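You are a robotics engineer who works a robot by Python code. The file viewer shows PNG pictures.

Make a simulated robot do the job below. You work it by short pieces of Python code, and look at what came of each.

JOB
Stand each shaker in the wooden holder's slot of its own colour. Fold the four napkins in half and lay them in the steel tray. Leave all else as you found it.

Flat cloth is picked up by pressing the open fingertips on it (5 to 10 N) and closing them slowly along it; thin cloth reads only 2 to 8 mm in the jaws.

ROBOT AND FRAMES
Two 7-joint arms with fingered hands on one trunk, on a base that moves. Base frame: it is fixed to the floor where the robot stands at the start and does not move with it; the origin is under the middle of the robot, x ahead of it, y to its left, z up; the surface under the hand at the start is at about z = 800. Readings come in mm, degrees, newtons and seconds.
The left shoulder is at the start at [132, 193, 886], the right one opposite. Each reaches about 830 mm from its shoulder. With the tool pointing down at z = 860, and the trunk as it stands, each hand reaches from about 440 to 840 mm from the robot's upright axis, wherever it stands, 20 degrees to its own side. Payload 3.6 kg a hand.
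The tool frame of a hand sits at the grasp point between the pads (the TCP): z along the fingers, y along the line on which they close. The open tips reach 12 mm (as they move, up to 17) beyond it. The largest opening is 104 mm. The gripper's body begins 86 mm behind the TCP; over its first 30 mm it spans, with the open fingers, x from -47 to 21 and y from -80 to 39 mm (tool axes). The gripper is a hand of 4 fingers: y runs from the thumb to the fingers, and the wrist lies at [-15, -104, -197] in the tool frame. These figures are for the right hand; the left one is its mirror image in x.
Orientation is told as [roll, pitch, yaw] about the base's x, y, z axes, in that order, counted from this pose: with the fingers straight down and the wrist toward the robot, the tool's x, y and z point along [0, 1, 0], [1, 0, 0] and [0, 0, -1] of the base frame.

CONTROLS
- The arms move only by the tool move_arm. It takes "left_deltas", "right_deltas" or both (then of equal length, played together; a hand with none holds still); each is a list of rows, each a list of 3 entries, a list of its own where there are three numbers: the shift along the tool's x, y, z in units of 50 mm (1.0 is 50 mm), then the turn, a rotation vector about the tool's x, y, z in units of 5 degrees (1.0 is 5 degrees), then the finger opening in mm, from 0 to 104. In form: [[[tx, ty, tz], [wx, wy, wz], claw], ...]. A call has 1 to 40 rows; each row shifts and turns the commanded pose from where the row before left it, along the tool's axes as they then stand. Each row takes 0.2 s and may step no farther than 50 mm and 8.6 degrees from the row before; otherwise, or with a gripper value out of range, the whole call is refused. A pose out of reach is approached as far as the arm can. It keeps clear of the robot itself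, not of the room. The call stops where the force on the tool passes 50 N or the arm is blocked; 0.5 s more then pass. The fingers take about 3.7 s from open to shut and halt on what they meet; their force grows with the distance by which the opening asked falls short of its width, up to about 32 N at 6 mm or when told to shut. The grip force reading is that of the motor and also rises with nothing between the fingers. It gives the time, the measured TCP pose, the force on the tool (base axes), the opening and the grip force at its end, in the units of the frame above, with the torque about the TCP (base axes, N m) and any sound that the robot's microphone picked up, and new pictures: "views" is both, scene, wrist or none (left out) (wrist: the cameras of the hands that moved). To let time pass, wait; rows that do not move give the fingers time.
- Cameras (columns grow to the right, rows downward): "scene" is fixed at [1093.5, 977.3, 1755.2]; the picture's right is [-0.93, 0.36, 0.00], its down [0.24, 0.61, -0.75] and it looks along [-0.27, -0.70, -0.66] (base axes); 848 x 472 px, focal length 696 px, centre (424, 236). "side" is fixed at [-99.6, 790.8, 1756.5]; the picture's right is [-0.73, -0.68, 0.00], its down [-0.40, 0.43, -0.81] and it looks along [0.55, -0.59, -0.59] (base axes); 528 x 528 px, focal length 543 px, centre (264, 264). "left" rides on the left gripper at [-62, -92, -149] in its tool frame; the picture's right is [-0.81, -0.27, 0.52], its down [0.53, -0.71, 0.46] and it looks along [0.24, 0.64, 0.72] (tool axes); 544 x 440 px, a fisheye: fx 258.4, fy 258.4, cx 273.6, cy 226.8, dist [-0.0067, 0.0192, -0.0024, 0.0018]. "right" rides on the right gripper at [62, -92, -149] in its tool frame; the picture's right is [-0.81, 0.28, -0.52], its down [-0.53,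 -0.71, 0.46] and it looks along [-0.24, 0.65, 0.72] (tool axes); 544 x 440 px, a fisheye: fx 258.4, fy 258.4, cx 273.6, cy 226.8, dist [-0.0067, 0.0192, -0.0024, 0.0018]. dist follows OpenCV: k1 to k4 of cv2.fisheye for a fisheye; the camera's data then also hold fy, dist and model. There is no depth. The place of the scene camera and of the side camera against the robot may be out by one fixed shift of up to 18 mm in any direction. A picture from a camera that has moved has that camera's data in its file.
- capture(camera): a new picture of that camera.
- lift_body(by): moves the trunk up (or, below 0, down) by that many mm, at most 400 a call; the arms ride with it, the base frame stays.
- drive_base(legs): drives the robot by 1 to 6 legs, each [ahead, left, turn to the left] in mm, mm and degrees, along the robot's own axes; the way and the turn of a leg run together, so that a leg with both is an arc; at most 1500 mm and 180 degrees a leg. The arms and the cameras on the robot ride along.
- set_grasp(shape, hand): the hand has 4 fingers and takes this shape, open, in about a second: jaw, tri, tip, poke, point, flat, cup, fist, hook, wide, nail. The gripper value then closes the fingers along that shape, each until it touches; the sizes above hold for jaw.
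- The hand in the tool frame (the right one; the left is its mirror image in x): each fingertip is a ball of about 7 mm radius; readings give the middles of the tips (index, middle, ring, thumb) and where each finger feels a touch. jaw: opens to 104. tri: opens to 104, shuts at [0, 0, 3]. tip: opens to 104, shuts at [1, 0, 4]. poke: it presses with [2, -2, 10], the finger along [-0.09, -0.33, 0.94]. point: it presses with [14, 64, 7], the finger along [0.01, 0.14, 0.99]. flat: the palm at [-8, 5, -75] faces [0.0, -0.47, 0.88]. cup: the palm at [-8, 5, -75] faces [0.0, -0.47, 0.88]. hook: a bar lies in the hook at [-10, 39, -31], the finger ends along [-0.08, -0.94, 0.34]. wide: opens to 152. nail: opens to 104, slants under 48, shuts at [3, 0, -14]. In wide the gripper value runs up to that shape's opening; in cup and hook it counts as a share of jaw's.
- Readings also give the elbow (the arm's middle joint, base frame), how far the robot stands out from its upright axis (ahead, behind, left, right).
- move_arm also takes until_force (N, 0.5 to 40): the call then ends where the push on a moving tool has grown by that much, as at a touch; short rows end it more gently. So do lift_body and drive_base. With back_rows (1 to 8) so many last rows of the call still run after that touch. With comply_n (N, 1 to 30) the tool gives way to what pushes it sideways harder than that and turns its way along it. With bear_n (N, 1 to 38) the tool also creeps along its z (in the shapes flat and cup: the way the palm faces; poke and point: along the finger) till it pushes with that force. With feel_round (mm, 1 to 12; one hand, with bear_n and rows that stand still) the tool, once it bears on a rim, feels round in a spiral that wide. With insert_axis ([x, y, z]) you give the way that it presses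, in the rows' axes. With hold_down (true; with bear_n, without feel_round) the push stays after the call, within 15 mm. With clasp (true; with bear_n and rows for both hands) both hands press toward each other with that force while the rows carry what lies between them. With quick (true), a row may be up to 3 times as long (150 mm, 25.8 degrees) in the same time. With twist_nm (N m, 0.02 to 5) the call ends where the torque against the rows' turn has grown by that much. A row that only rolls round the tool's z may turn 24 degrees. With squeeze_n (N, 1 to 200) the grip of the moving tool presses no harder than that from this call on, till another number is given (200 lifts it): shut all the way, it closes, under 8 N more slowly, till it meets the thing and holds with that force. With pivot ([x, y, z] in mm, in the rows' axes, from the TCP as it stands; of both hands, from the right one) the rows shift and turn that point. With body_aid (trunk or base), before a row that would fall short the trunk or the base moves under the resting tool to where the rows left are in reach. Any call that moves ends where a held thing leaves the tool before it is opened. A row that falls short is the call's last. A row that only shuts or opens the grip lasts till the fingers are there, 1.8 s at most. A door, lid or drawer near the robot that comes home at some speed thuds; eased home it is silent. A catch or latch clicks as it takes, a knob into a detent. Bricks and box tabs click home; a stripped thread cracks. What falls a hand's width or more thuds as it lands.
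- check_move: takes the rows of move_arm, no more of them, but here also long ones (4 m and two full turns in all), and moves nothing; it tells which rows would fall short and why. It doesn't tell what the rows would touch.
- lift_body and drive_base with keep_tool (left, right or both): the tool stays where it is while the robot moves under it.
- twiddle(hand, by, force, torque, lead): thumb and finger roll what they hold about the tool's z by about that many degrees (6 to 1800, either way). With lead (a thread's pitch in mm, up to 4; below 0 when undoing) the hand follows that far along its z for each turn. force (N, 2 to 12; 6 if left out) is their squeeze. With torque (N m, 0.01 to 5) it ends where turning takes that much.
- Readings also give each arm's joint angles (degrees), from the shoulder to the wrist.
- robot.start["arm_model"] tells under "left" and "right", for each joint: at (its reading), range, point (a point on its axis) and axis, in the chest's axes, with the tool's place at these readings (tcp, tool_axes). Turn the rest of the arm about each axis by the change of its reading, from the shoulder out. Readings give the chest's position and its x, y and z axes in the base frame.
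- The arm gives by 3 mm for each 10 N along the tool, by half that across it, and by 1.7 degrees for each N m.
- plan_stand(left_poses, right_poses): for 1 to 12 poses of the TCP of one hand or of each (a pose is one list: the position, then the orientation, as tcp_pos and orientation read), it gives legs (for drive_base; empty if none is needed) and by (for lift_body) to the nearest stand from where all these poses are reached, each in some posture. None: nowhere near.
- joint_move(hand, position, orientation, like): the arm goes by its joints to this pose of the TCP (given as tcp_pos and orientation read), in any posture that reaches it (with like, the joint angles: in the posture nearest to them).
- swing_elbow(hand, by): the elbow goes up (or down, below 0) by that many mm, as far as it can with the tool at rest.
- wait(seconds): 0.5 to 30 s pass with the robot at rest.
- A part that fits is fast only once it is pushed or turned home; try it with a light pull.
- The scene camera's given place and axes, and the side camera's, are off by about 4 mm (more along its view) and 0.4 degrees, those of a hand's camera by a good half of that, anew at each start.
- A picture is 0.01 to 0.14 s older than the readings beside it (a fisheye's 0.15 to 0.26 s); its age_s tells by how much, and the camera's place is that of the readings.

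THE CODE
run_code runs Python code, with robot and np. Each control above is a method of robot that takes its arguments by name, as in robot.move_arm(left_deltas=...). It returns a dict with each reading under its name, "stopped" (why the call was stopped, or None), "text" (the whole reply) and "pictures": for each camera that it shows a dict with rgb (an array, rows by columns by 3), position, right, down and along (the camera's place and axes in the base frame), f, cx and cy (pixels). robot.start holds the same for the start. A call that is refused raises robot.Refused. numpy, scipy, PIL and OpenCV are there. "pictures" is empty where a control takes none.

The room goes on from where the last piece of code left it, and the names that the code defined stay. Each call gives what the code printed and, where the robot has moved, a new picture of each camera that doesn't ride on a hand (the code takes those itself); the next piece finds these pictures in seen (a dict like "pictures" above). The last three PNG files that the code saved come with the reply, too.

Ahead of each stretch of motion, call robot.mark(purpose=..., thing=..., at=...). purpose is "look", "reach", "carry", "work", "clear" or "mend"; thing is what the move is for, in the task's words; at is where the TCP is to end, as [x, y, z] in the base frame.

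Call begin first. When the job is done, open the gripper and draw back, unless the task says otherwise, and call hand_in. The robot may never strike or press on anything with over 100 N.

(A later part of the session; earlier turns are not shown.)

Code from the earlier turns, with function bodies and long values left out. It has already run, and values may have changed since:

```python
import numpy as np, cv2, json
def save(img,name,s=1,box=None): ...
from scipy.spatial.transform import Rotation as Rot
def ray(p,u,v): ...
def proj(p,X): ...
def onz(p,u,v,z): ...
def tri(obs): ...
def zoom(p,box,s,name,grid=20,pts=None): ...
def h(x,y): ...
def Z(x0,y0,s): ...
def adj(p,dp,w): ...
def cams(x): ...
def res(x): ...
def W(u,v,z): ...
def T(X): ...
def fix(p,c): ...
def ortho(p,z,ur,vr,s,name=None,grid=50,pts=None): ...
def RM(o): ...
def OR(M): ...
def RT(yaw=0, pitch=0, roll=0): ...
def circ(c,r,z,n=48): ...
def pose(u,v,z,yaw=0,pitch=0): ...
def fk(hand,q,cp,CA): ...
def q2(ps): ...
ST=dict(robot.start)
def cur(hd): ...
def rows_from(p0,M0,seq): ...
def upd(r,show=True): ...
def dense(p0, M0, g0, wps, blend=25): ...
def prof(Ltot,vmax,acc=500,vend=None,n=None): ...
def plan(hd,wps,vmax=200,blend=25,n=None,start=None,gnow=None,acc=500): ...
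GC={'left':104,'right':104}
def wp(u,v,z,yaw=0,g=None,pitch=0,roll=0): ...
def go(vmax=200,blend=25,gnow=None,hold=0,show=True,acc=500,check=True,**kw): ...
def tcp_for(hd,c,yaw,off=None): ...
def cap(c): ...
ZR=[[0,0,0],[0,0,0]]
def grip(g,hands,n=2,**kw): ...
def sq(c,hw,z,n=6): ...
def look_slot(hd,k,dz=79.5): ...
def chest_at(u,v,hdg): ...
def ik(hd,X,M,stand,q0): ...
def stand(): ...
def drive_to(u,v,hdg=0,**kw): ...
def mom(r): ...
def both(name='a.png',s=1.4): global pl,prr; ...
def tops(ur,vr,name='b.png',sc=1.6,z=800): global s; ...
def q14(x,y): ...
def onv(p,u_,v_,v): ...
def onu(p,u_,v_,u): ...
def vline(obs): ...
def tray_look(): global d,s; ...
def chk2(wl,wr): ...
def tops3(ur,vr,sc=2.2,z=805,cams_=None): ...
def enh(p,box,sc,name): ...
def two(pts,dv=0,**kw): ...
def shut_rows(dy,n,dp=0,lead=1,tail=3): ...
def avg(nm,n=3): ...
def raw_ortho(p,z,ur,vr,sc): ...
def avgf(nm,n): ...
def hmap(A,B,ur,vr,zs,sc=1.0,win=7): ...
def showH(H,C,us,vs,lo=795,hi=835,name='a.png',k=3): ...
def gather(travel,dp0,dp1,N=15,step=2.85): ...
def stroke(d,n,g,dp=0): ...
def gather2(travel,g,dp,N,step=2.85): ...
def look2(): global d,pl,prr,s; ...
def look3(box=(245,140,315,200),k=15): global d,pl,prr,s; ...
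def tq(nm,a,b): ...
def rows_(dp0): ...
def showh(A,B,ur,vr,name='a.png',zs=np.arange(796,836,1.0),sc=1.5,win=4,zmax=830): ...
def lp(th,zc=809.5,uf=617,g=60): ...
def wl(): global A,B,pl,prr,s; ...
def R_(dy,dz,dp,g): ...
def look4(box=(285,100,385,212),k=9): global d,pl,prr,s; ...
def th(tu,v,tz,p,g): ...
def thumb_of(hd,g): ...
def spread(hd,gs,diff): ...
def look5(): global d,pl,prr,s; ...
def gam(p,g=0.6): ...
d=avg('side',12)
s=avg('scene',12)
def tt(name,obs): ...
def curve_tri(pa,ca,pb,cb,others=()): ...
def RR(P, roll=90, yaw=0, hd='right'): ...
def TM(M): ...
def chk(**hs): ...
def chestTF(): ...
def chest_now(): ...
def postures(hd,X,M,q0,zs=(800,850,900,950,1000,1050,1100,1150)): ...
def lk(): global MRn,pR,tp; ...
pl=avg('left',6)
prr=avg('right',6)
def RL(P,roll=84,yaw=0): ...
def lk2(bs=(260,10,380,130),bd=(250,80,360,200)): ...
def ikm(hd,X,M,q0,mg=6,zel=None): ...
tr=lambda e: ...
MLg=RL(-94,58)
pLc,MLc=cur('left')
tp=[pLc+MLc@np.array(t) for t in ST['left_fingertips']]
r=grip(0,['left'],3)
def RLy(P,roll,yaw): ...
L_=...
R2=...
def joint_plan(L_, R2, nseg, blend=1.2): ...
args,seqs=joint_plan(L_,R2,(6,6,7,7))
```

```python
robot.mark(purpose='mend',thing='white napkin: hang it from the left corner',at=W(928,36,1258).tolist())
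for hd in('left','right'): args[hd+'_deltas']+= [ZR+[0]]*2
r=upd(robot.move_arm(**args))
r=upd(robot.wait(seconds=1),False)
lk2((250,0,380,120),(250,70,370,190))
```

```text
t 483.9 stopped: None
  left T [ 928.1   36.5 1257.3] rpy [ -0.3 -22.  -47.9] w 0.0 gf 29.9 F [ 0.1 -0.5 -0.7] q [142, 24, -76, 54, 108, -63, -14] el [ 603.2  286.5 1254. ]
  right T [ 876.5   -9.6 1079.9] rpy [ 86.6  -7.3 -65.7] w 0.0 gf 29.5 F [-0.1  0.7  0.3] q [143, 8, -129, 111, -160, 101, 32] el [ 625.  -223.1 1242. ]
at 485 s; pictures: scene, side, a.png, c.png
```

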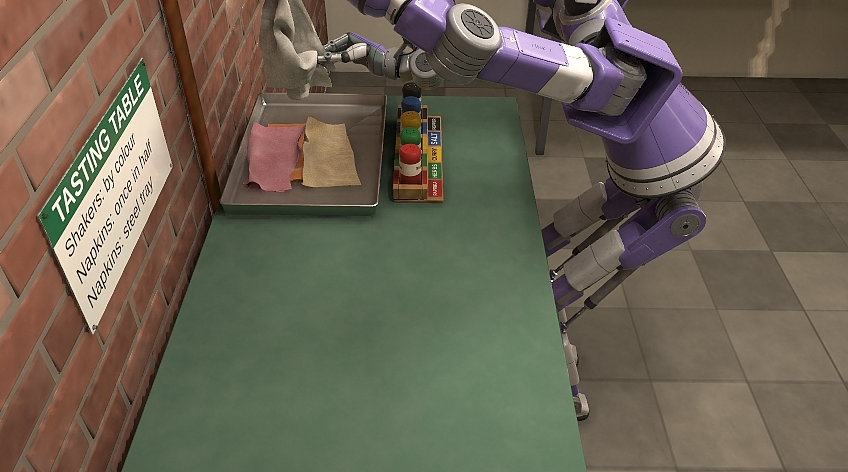

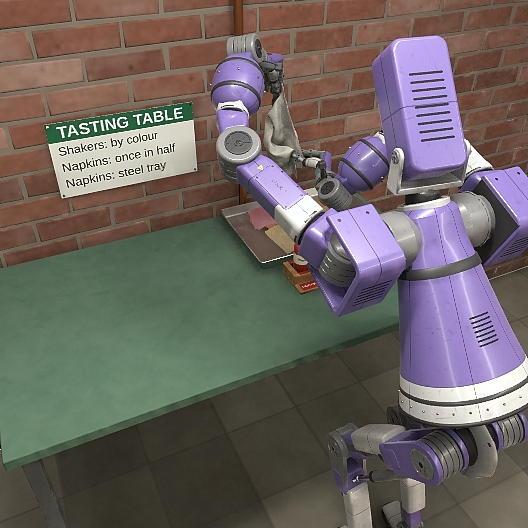

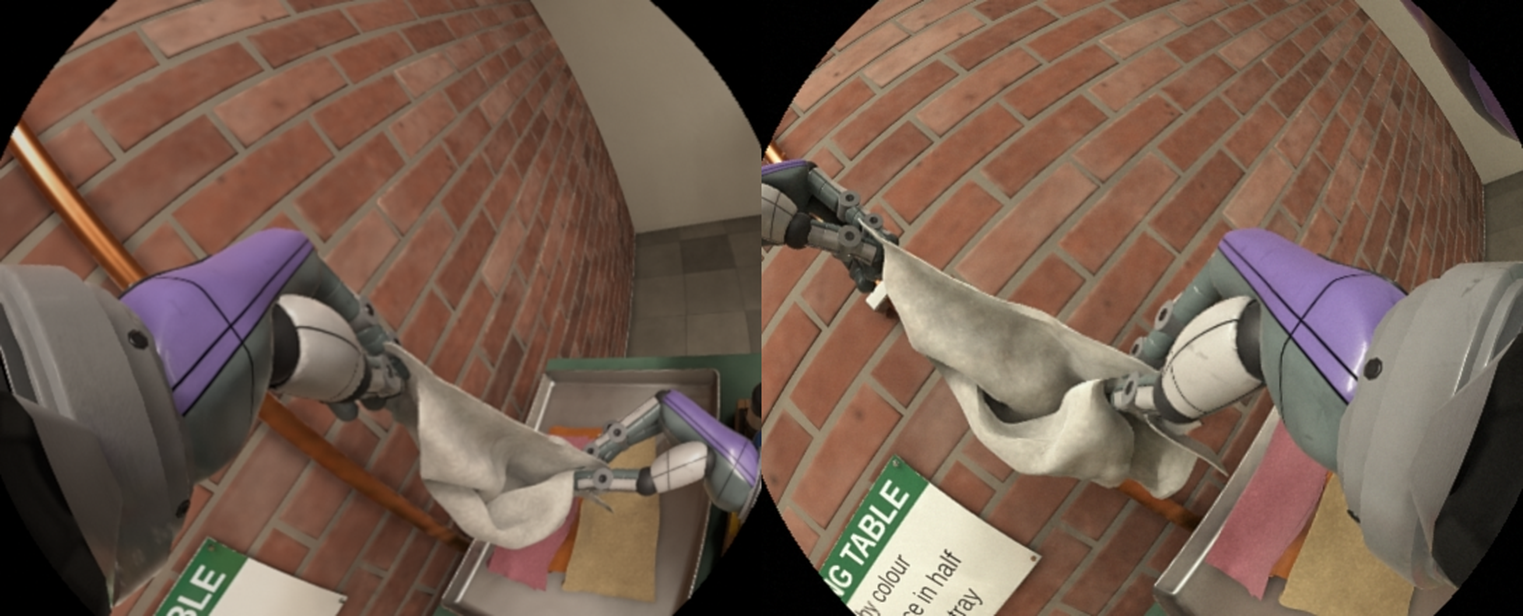

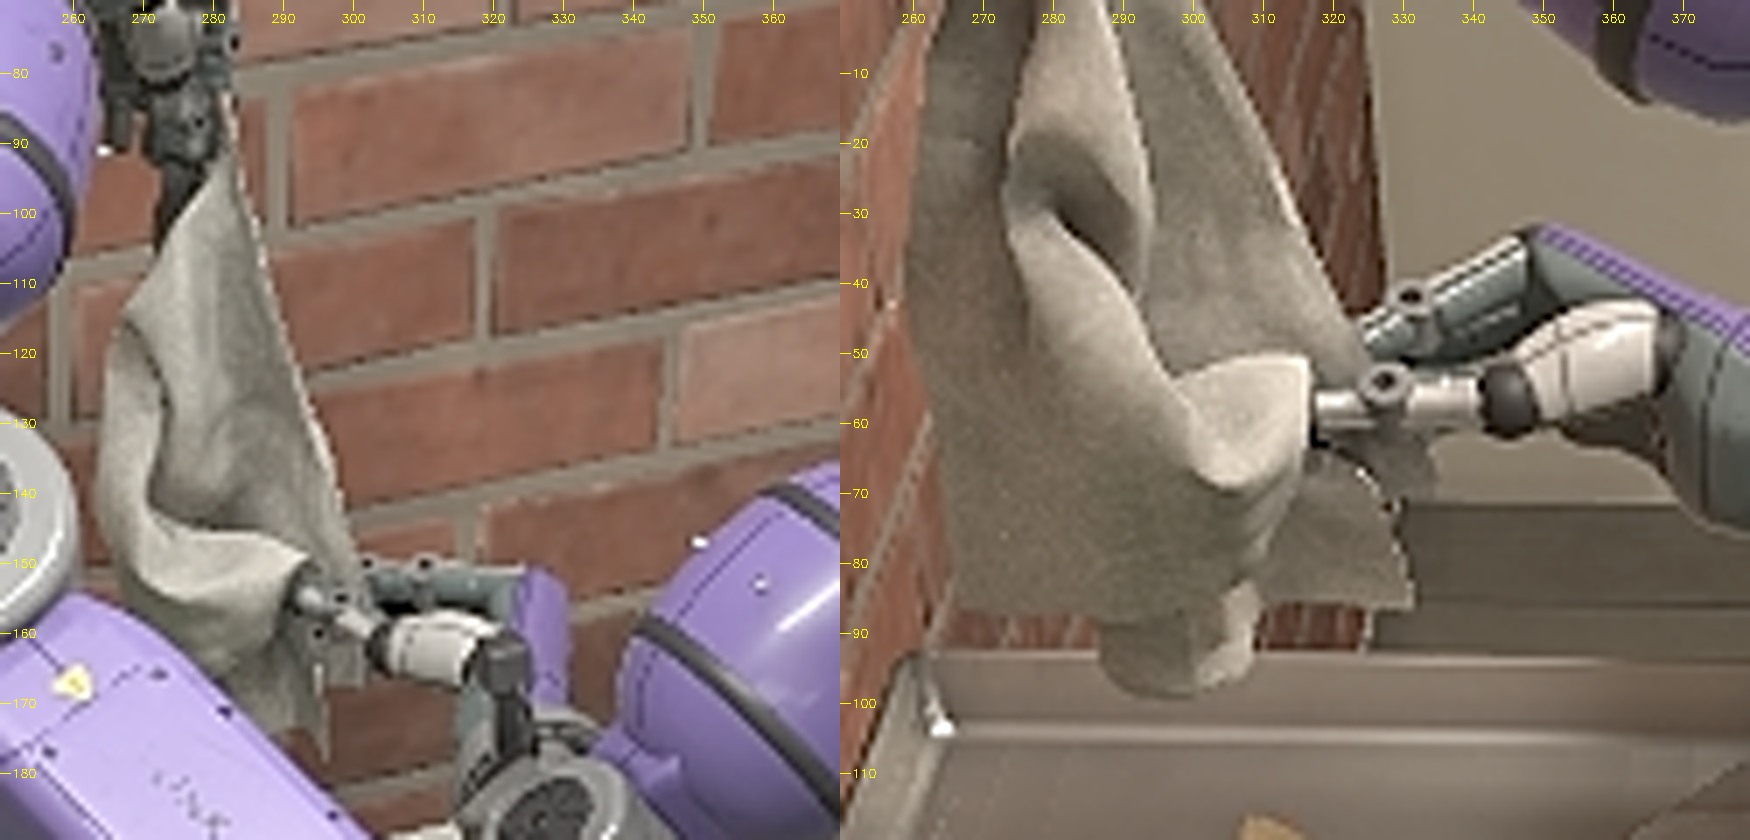

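```python
robot.mark(purpose='mend',thing='white napkin: let the lower layer drop',at=W(876,-10,1080).tolist())
r=grip(28,['right'],2)
r=upd(robot.wait(seconds=2.5),False)
lk2((250,0,380,150),(250,70,370,220))
```

```text
t 486.4 stopped: None
  left T [ 928.3   35.7 1257.8] rpy [ -0.3 -22.  -47.9] w 0.0 gf 30.3 F [ 0.2 -0.2  0.5] q [142, 24, -76, 54, 108, -63, -14] el [ 603.5  285.7 1255. ]
  right T [ 876.4   -9.9 1079.7] rpy [ 86.6  -7.3 -65.7] w 30.2 gf 0.0 F [ 0.1  0.4 -0.8] q [143, 8, -129, 111, -160, 101, 32] el [ 625.  -223.1 1242. ]
at 489 s; pictures: scene, side, a.png, c.png
```

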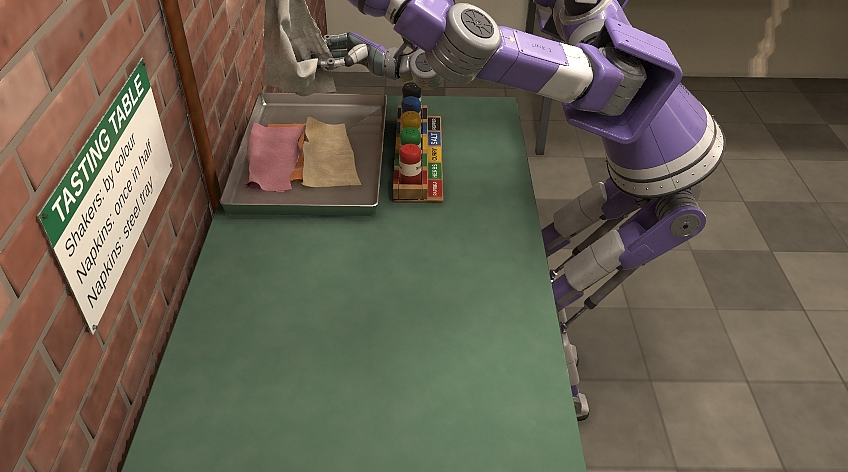

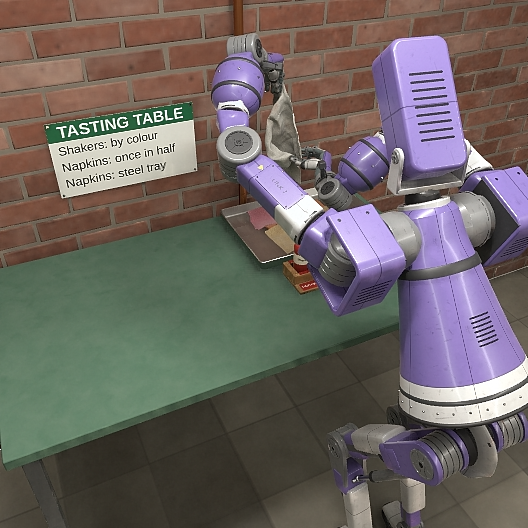

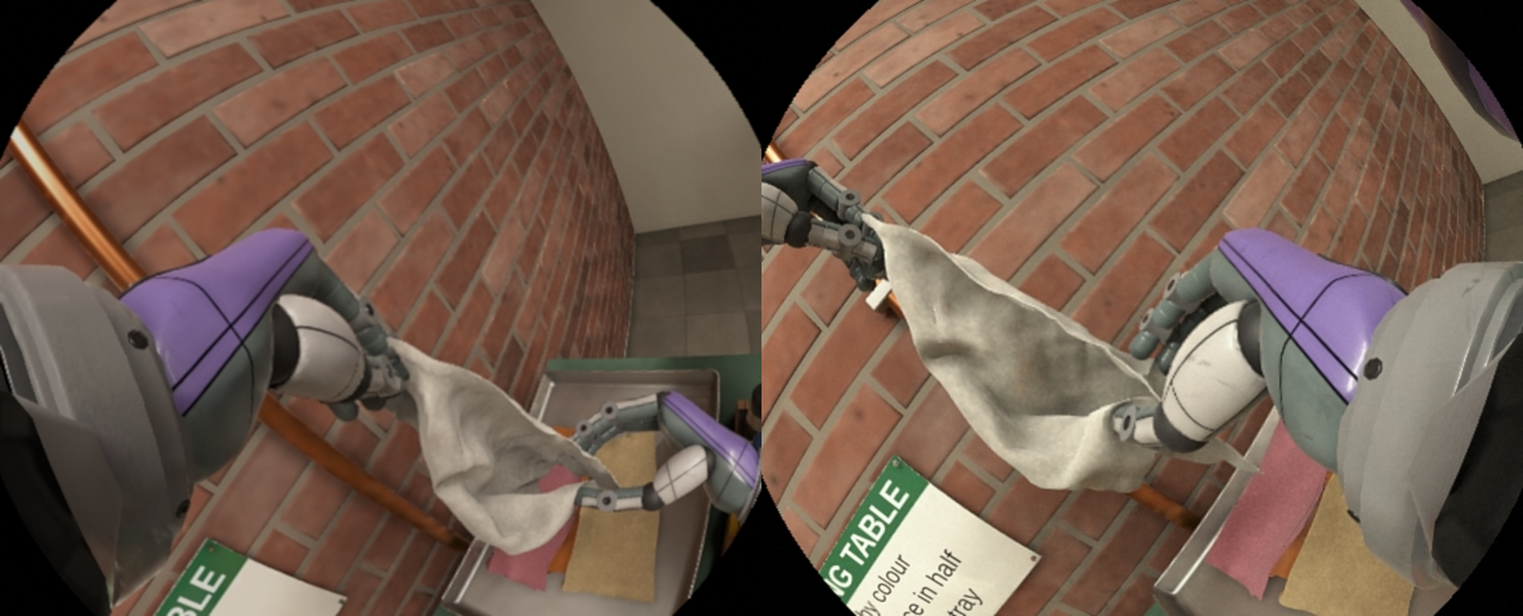

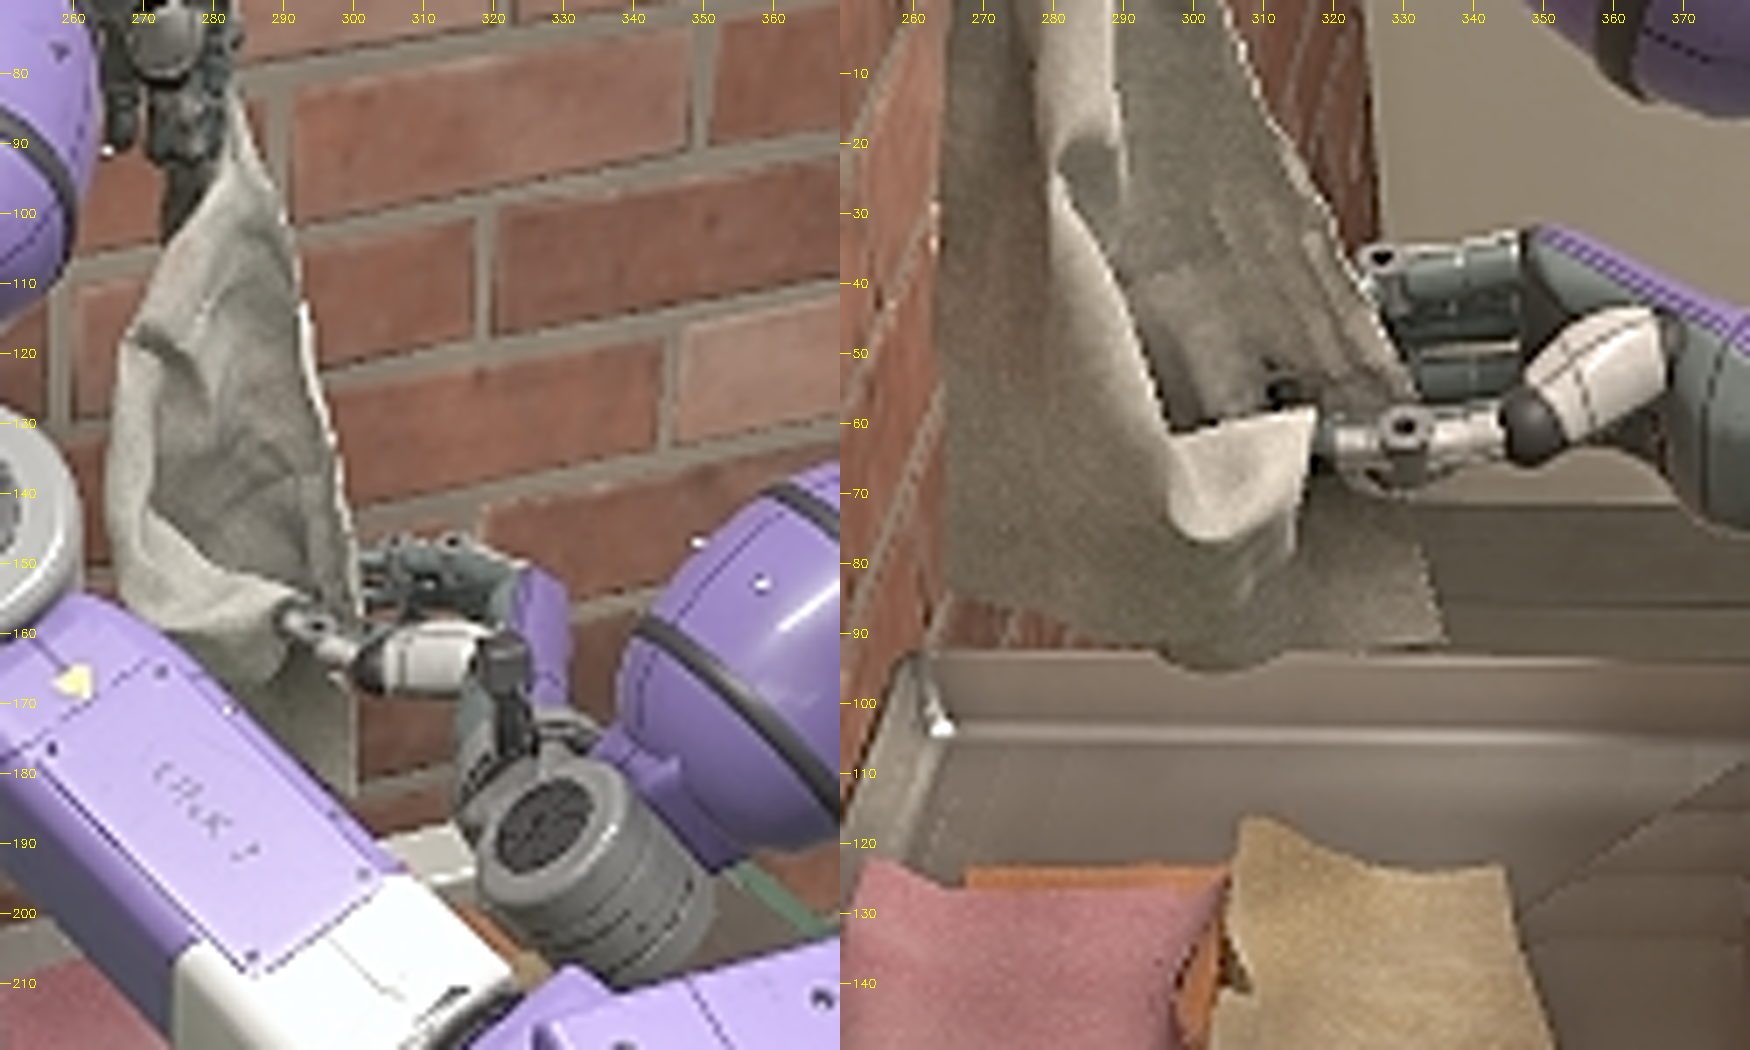

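```python
pR,MRn=cur('right'); tp=[pR+MRn@np.array(t) for t in ST['right_fingertips']]; print([T(t) for t in tp])
zoom(gam(pl,.9),(350,270,480,410),7,'a.png',10,[proj(pl,t) for t in tp])
zoom(gam(prr,.9),(190,220,370,370),6,'b.png',10,[proj(prr,t) for t in tp])
zoom(gam(s,.8),(285,25,355,100),13,'c.png',10,[proj(s,t) for t in tp])
```

```text
[array([ 888.6,  -25.5, 1087.3]), array([ 888.6,  -28.8, 1070.9]), array([ 885.2,  -32.8, 1054.5]), array([ 870.3,   11.5, 1075.6])]
at 489 s; pictures: a.png, b.png, c.png
```

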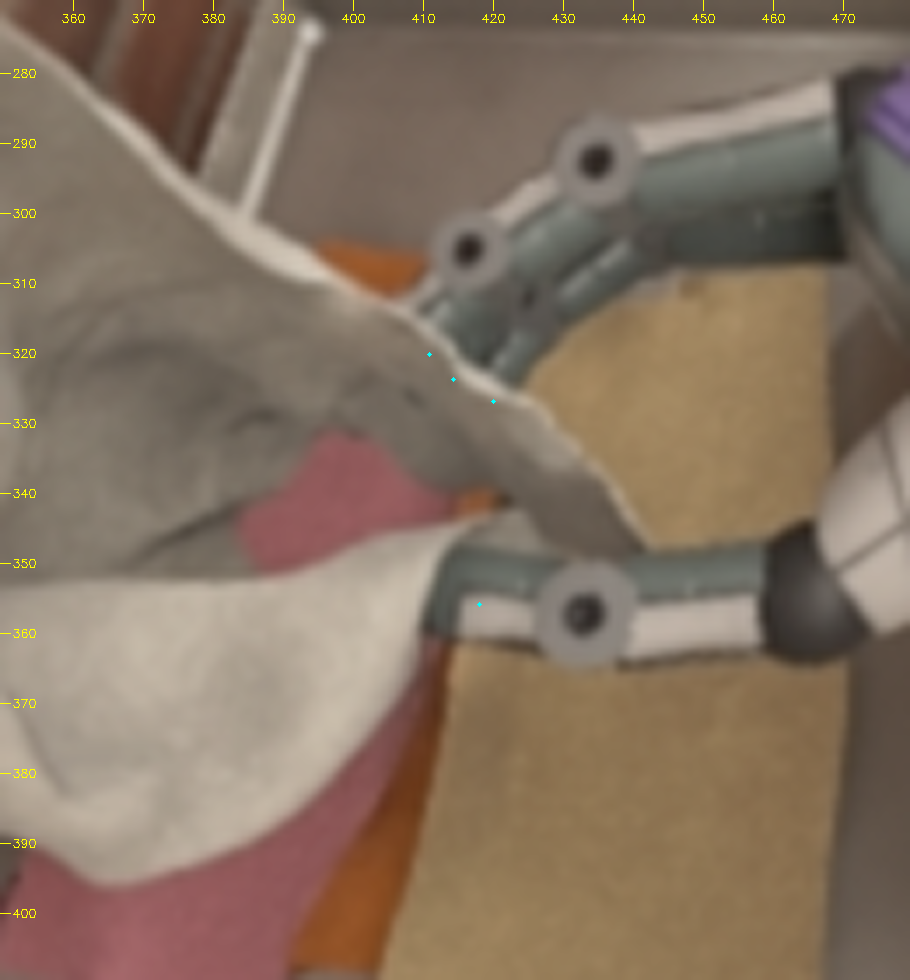

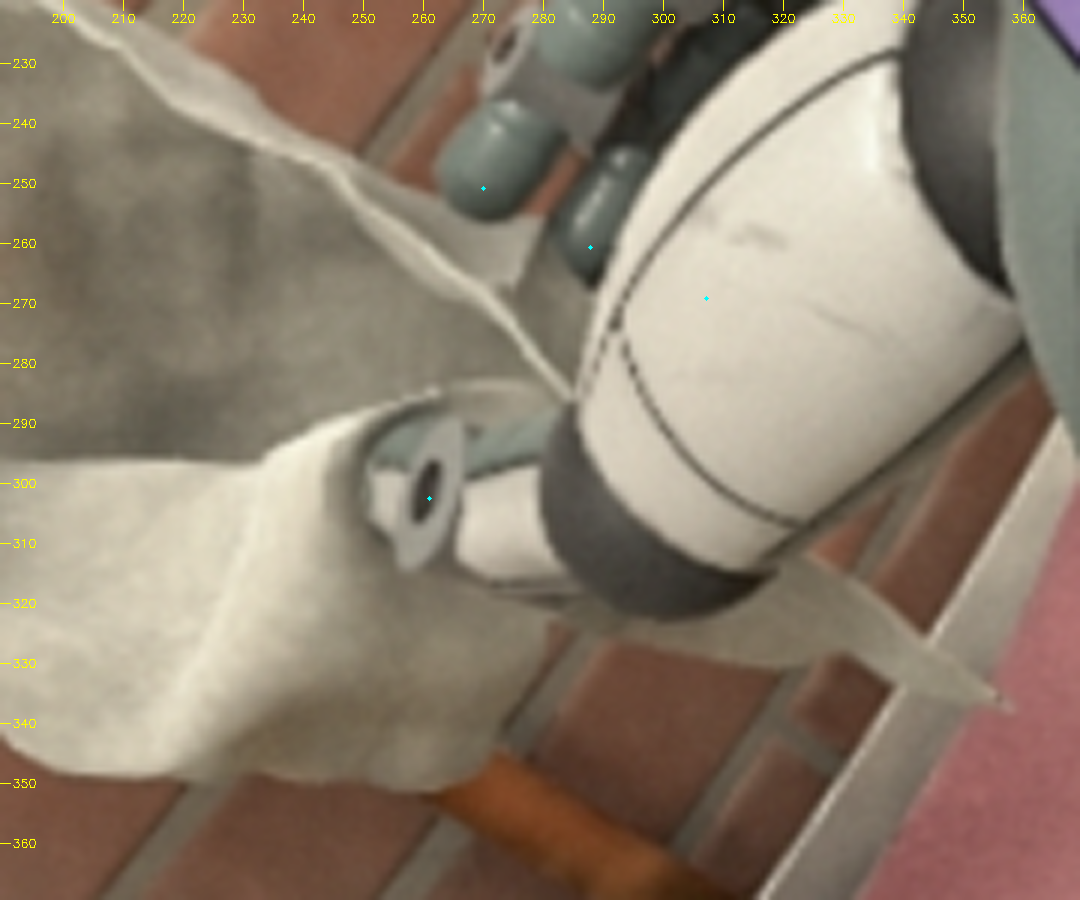

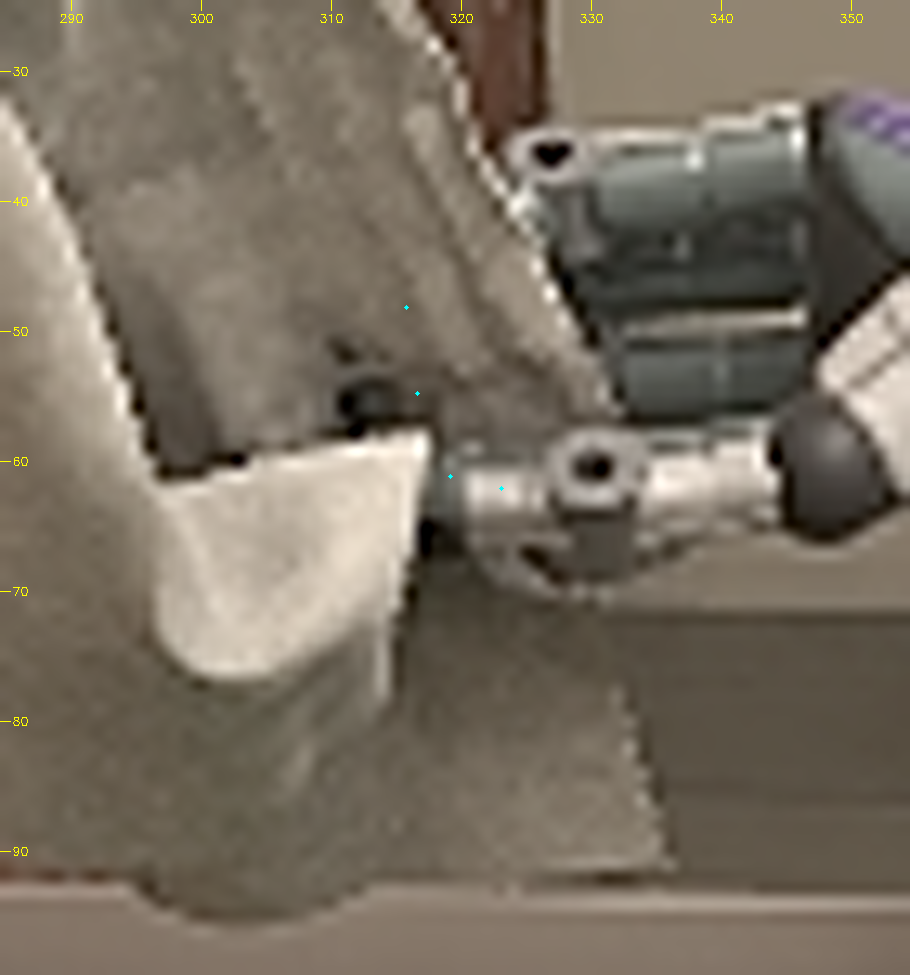

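```python
p0,M0=cur('right'); M0=RR(-66,82)
rows=rows_from(W(876,-10,1080),M0,[(W(876-3*k,-10,1080-3*k),M0,62) for k in(1,2,3,4,5)])
r=upd(robot.move_arm(right_deltas=rows)); GC['right']=62
r=upd(robot.wait(seconds=2.5),False)
lk2((250,0,380,150),(250,70,370,220))
```

```text
t 490.5 stopped: None
  left T [ 928.4   35.8 1257.6] rpy [ -0.4 -22.  -47.9] w 0.0 gf 30.1 F [ 0.2 -0.2  0.5] q [142, 24, -76, 54, 108, -63, -14] el [ 603.5  285.7 1255. ]
  right T [ 861.5   -9.4 1064.5] rpy [ 86.5  -7.3 -65.7] w 60.2 gf 0.0 F [-0.2  0.6 -0.9] q [141, 7, -130, 113, -161, 104, 34] el [ 628.9 -219.3 1233. ]
at 494 s; pictures: scene, side, a.png, c.png
```

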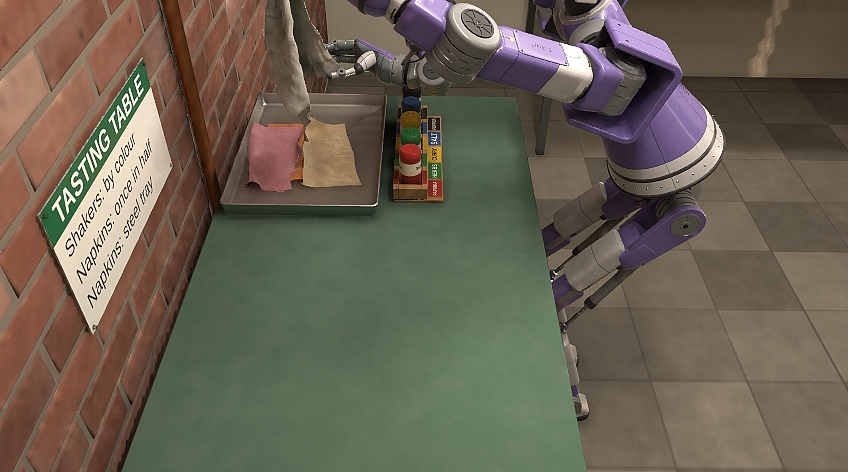

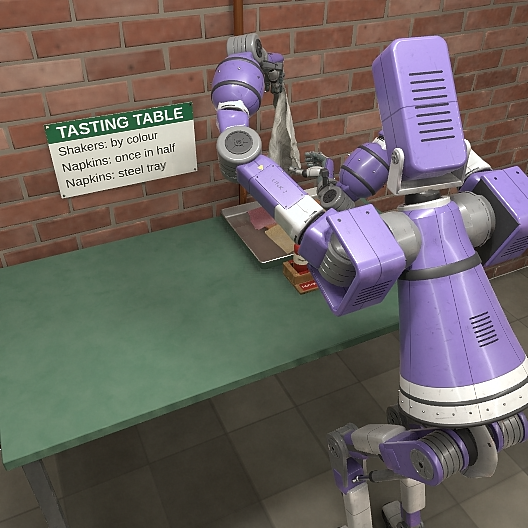

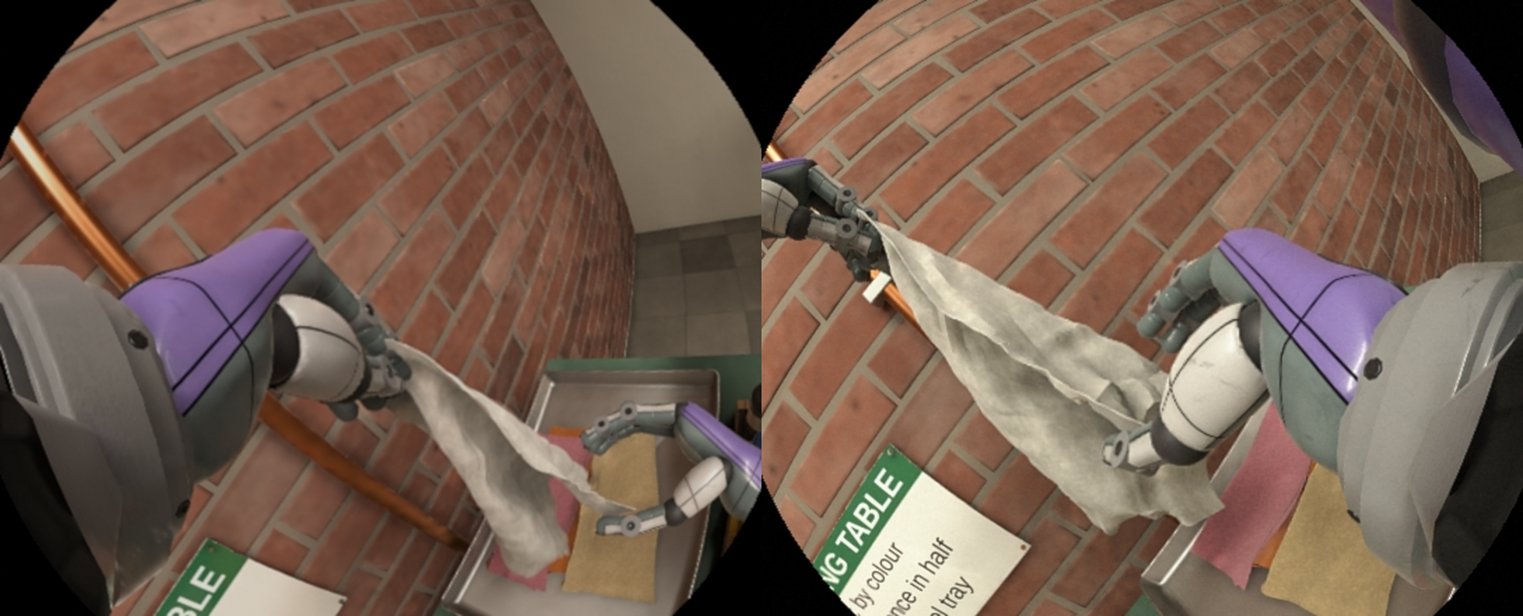

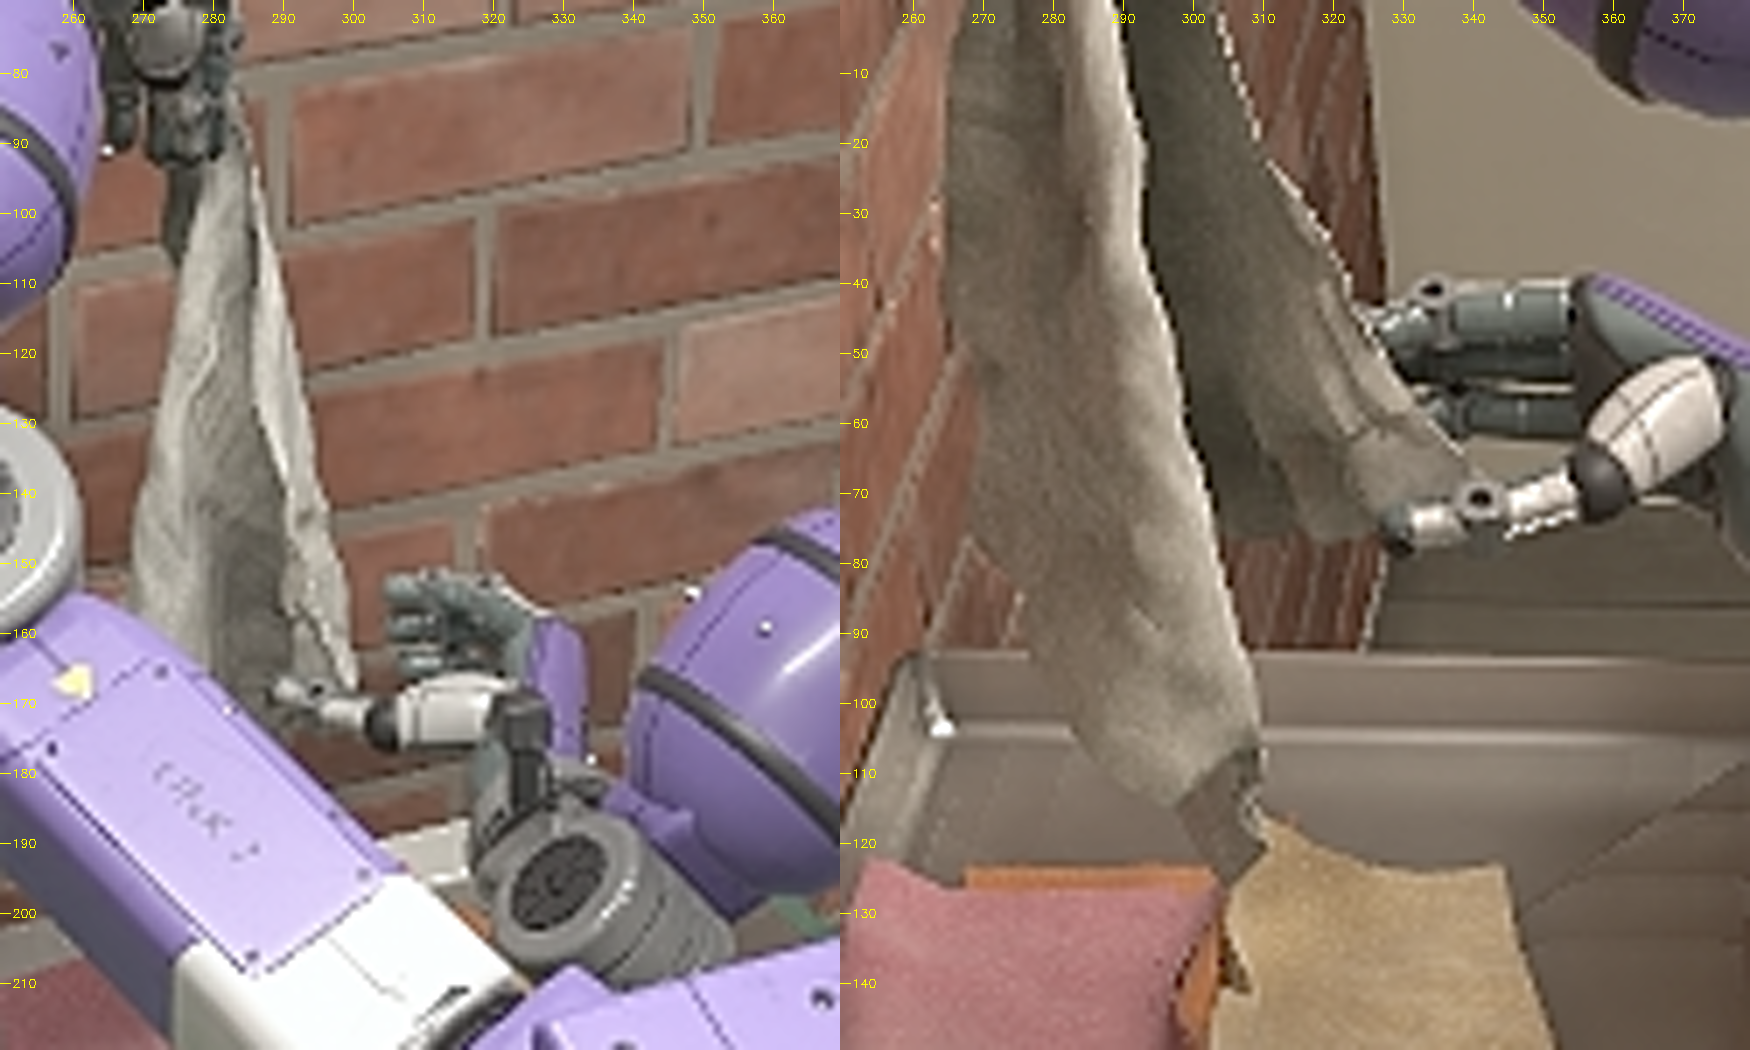

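```python
pR,MRn=cur('right'); tp=[pR+MRn@np.array(t) for t in ST['right_fingertips']]; print([T(t) for t in tp])
zoom(gam(pl,.9),(350,270,490,410),7,'a.png',10,[proj(pl,t) for t in tp]+[proj(pl,pR)])
zoom(gam(prr,.9),(190,210,370,390),5.5,'b.png',10,[proj(prr,t) for t in tp]+[proj(prr,pR)])
zoom(gam(s,.8),(295,25,365,95),13,'c.png',10,[proj(s,t) for t in tp]+[proj(s,pR)])
```

```text
[array([ 880.7,  -41.6, 1075. ]), array([ 880.2,  -44. , 1058.1]), array([ 877.5,  -47.5, 1042.1]), array([ 847.9,   26.6, 1059.7])]
at 494 s; pictures: a.png, b.png, c.png
```

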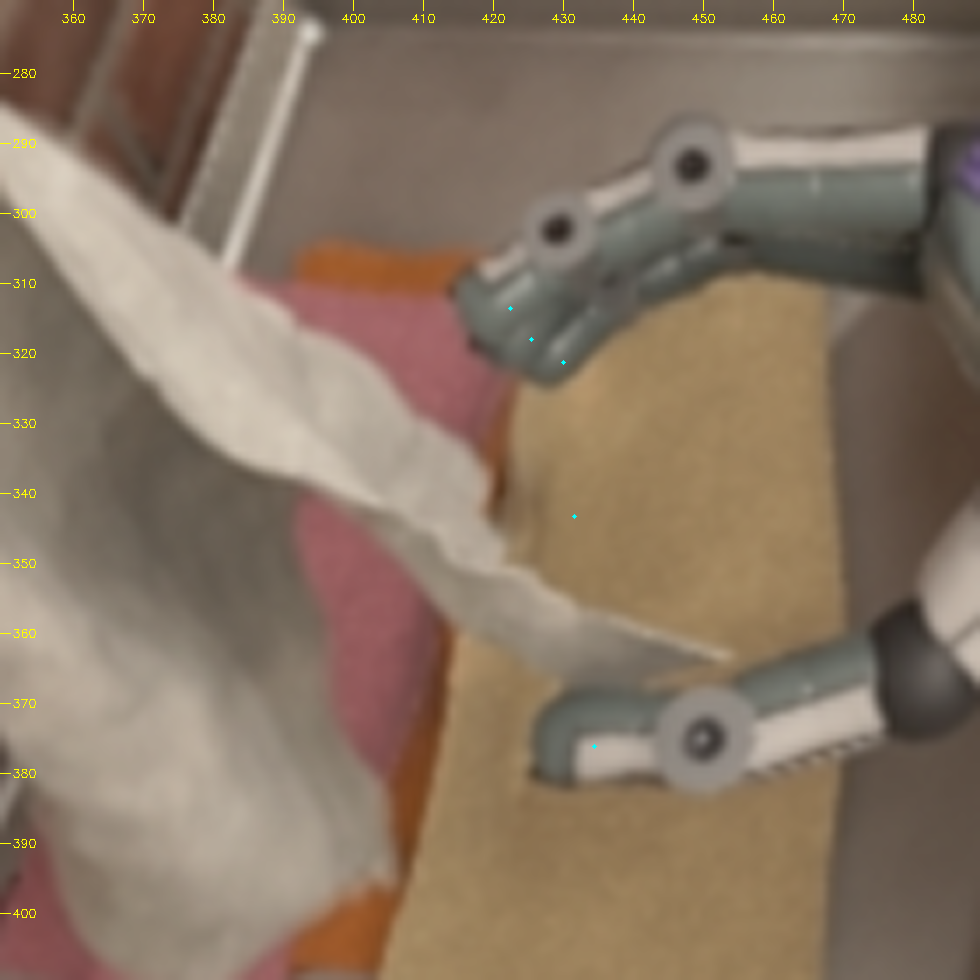

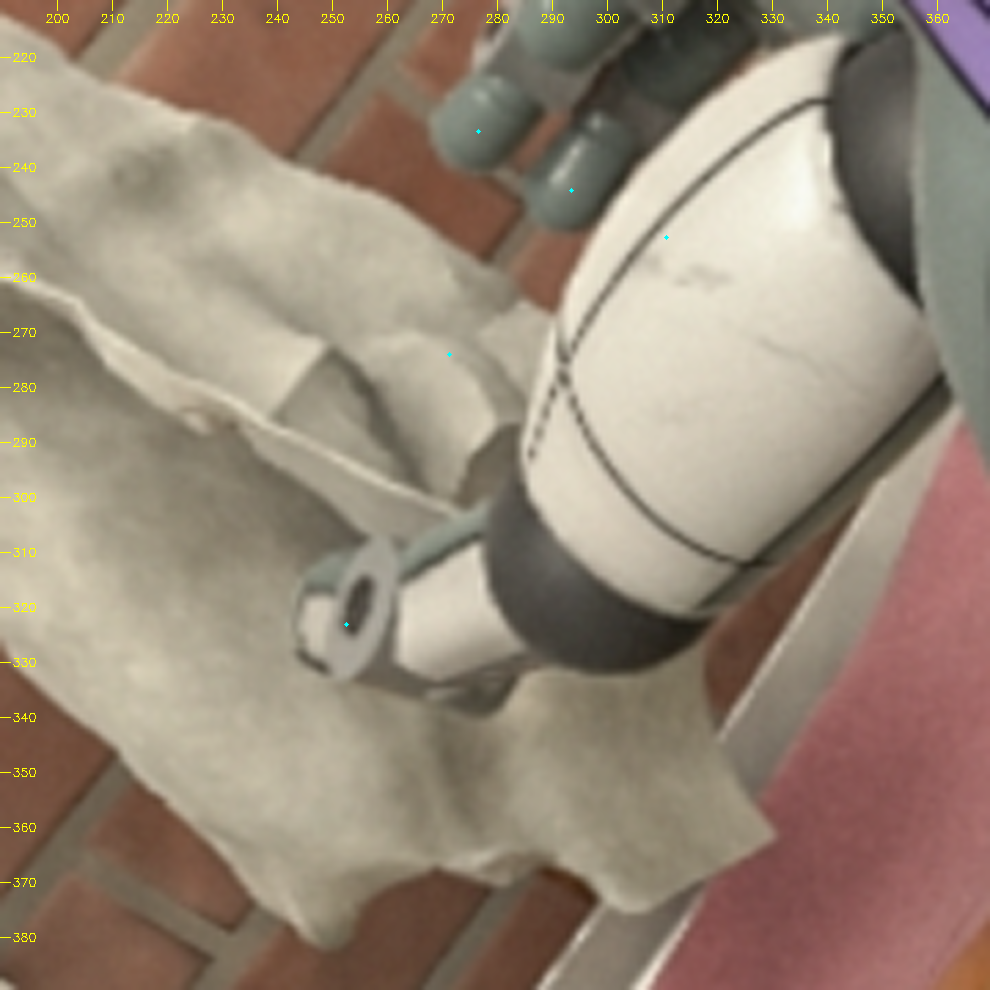

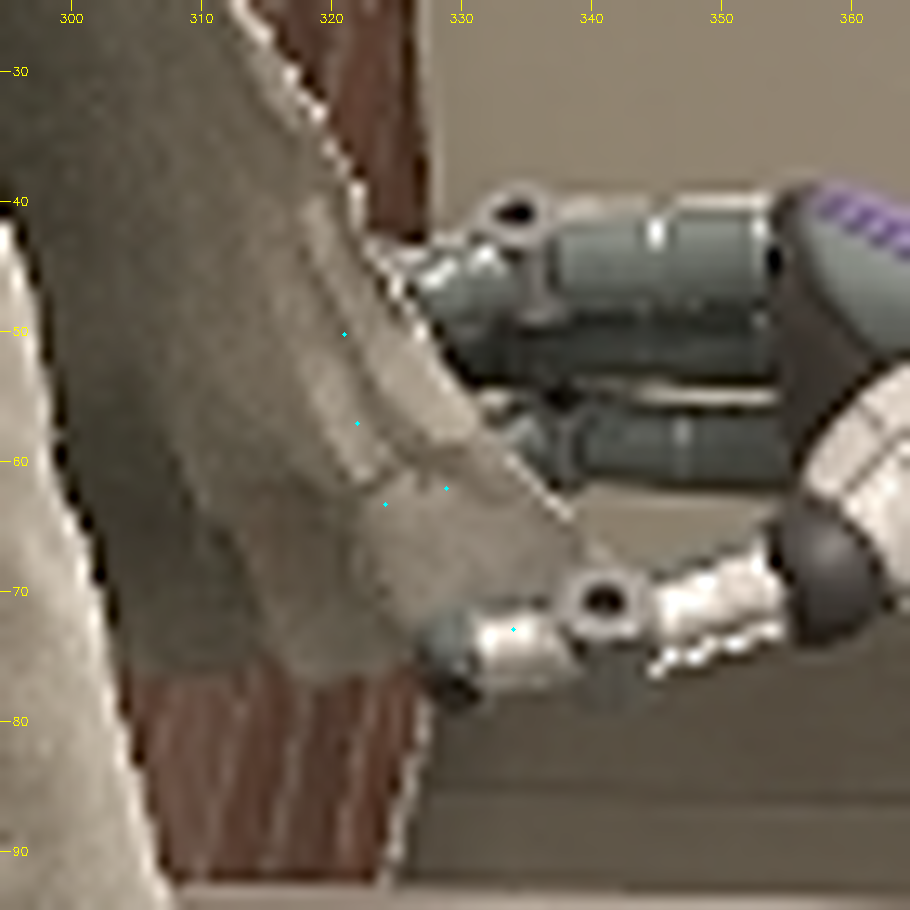

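```python
print('top edge'); Et=curve_tri(pl,[(454.5,363.5),(443,360),(432,356.5),(421,351),(404,341),(390,337),(375,327)],s,[(348,77),(338,65),(331,56),(326,48),(322,41),(317,30),(310,20),(304,0)],(prr,d))
print('side edge'); Es=curve_tri(s,[(326,75.5),(319,77),(314,75.5),(305,76)],pl,[(454.5,363.5),(440,368),(429,366),(415,357),(405,345),(418,338),(410,328),(400,320)],(prr,d))
```

```text
top edge
(454.5, 363.5) -> [ 830.5    6.1 1051.2] err 0.1 [344.  72.] [[291.0, 310.0], [302.0, 171.0]]
(443, 360) -> [ 841.8    9.9 1070.4] err 0.2 [337.  64.] [[258.0, 295.0], [299.0, 164.0]]
(432, 356.5) -> [ 851.4   13.2 1087.4] err 0.1 [332.  57.] [[231.0, 281.0], [296.0, 157.0]]
(421, 351) -> [ 860.3   15.3 1106.3] err 0.2 [327.  49.] [[204.0, 265.0], [295.0, 150.0]]
(404, 341) -> [ 871.4   18.  1135.1] err 0.2 [320.  36.] [[169.0, 242.0], [292.0, 139.0]]
(390, 337) -> [ 877.8   23.9 1155.5] err 0.1 [315.  27.] [[143.0, 230.0], [289.0, 131.0]]
(375, 327) -> [ 886.7   24.  1173.4] err 0.3 [309.  18.] [[128.0, 216.0], [288.0, 124.0]]
side edge
(326, 75.5) -> [ 867.1    9.9 1044.6] err 0.1 [425. 363.] [[274.0, 310.0], [294.0, 168.0]]
(319, 77) -> [ 882.9    2.5 1036.9] err 0.2 [416. 358.] [[279.0, 304.0], [294.0, 168.0]]
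(314, 75.5) -> [ 897.6  -23.9 1025.9] err 0.0 [413. 340.] [[298.0, 285.0], [299.0, 168.0]]
(305, 76) -> [ 922.2  -52.9 1008.7] err 0.1 [406. 325.] [[315.0, 270.0], [304.0, 168.0]]
at 494 s; pictures: none, as the robot has not moved
```

```python
robot.mark(purpose='reach',thing='white napkin, second corner',at=W(858,10,1065).tolist())
M0=RR(-66,82)
rows=rows_from(W(861,-10,1065),M0,[(W(861-3*f,-10+20*f,1065),M0,0) for f in np.linspace(0,1,10)[1:]])+[ZR+[0]]*3
r=upd(robot.move_arm(right_deltas=rows)); GC['right']=0
r=upd(robot.wait(seconds=0.5)); mom(r)
lk2((250,0,380,150),(250,70,370,220))
```

```text
t 497.2 stopped: None
  left T [ 928.3   35.7 1257.6] rpy [ -0.3 -22.  -47.9] w 0.0 gf 30.5 F [ 0.2 -0.3  0.5] q [142, 24, -76, 54, 108, -63, -14] el [ 603.5  285.7 1255. ]
  right T [ 859.2   10.  1064.7] rpy [ 86.6  -7.3 -65.7] w 0.0 gf 25.6 F [-0.3  0.5 -0.7] q [140, 5, -128, 111, -160, 105, 33] el [ 630.4 -203.8 1229. ]
t 498.0 stopped: None
  left T [ 928.3   35.6 1257.2] rpy [ -0.3 -22.  -47.9] w 0.0 gf 29.8 F [-0.  -0.2 -0.6] q [142, 24, -76, 54, 108, -63, -14] el [ 603.6  285.6 1254. ]
  right T [ 859.3   10.  1065. ] rpy [ 86.6  -7.3 -65.7] w 0.0 gf 30.3 F [-0.   0.6  0.1] q [140, 5, -128, 111, -160, 105, 33] el [ 630.4 -203.8 1229. ]
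   left Fz -0.6 Mu,Mv [0.036, 0.046] touch None tips [[-7.7, 8.0, 6.3], [11.8, 0.1, 4.9], [28.2, 0.5, 0.0], [-0.3, 2.5, 2.0]]
   right Fz 0.1 Mu,Mv [0.006, -0.126] touch None tips [[6.8, 2.5, 4.5], [-12.2, 0.2, 3.8], [-28.2, -0.6, 0.0], [0.1, -6.9, 2.8]]
at 501 s; pictures: scene, side, a.png, c.png
```

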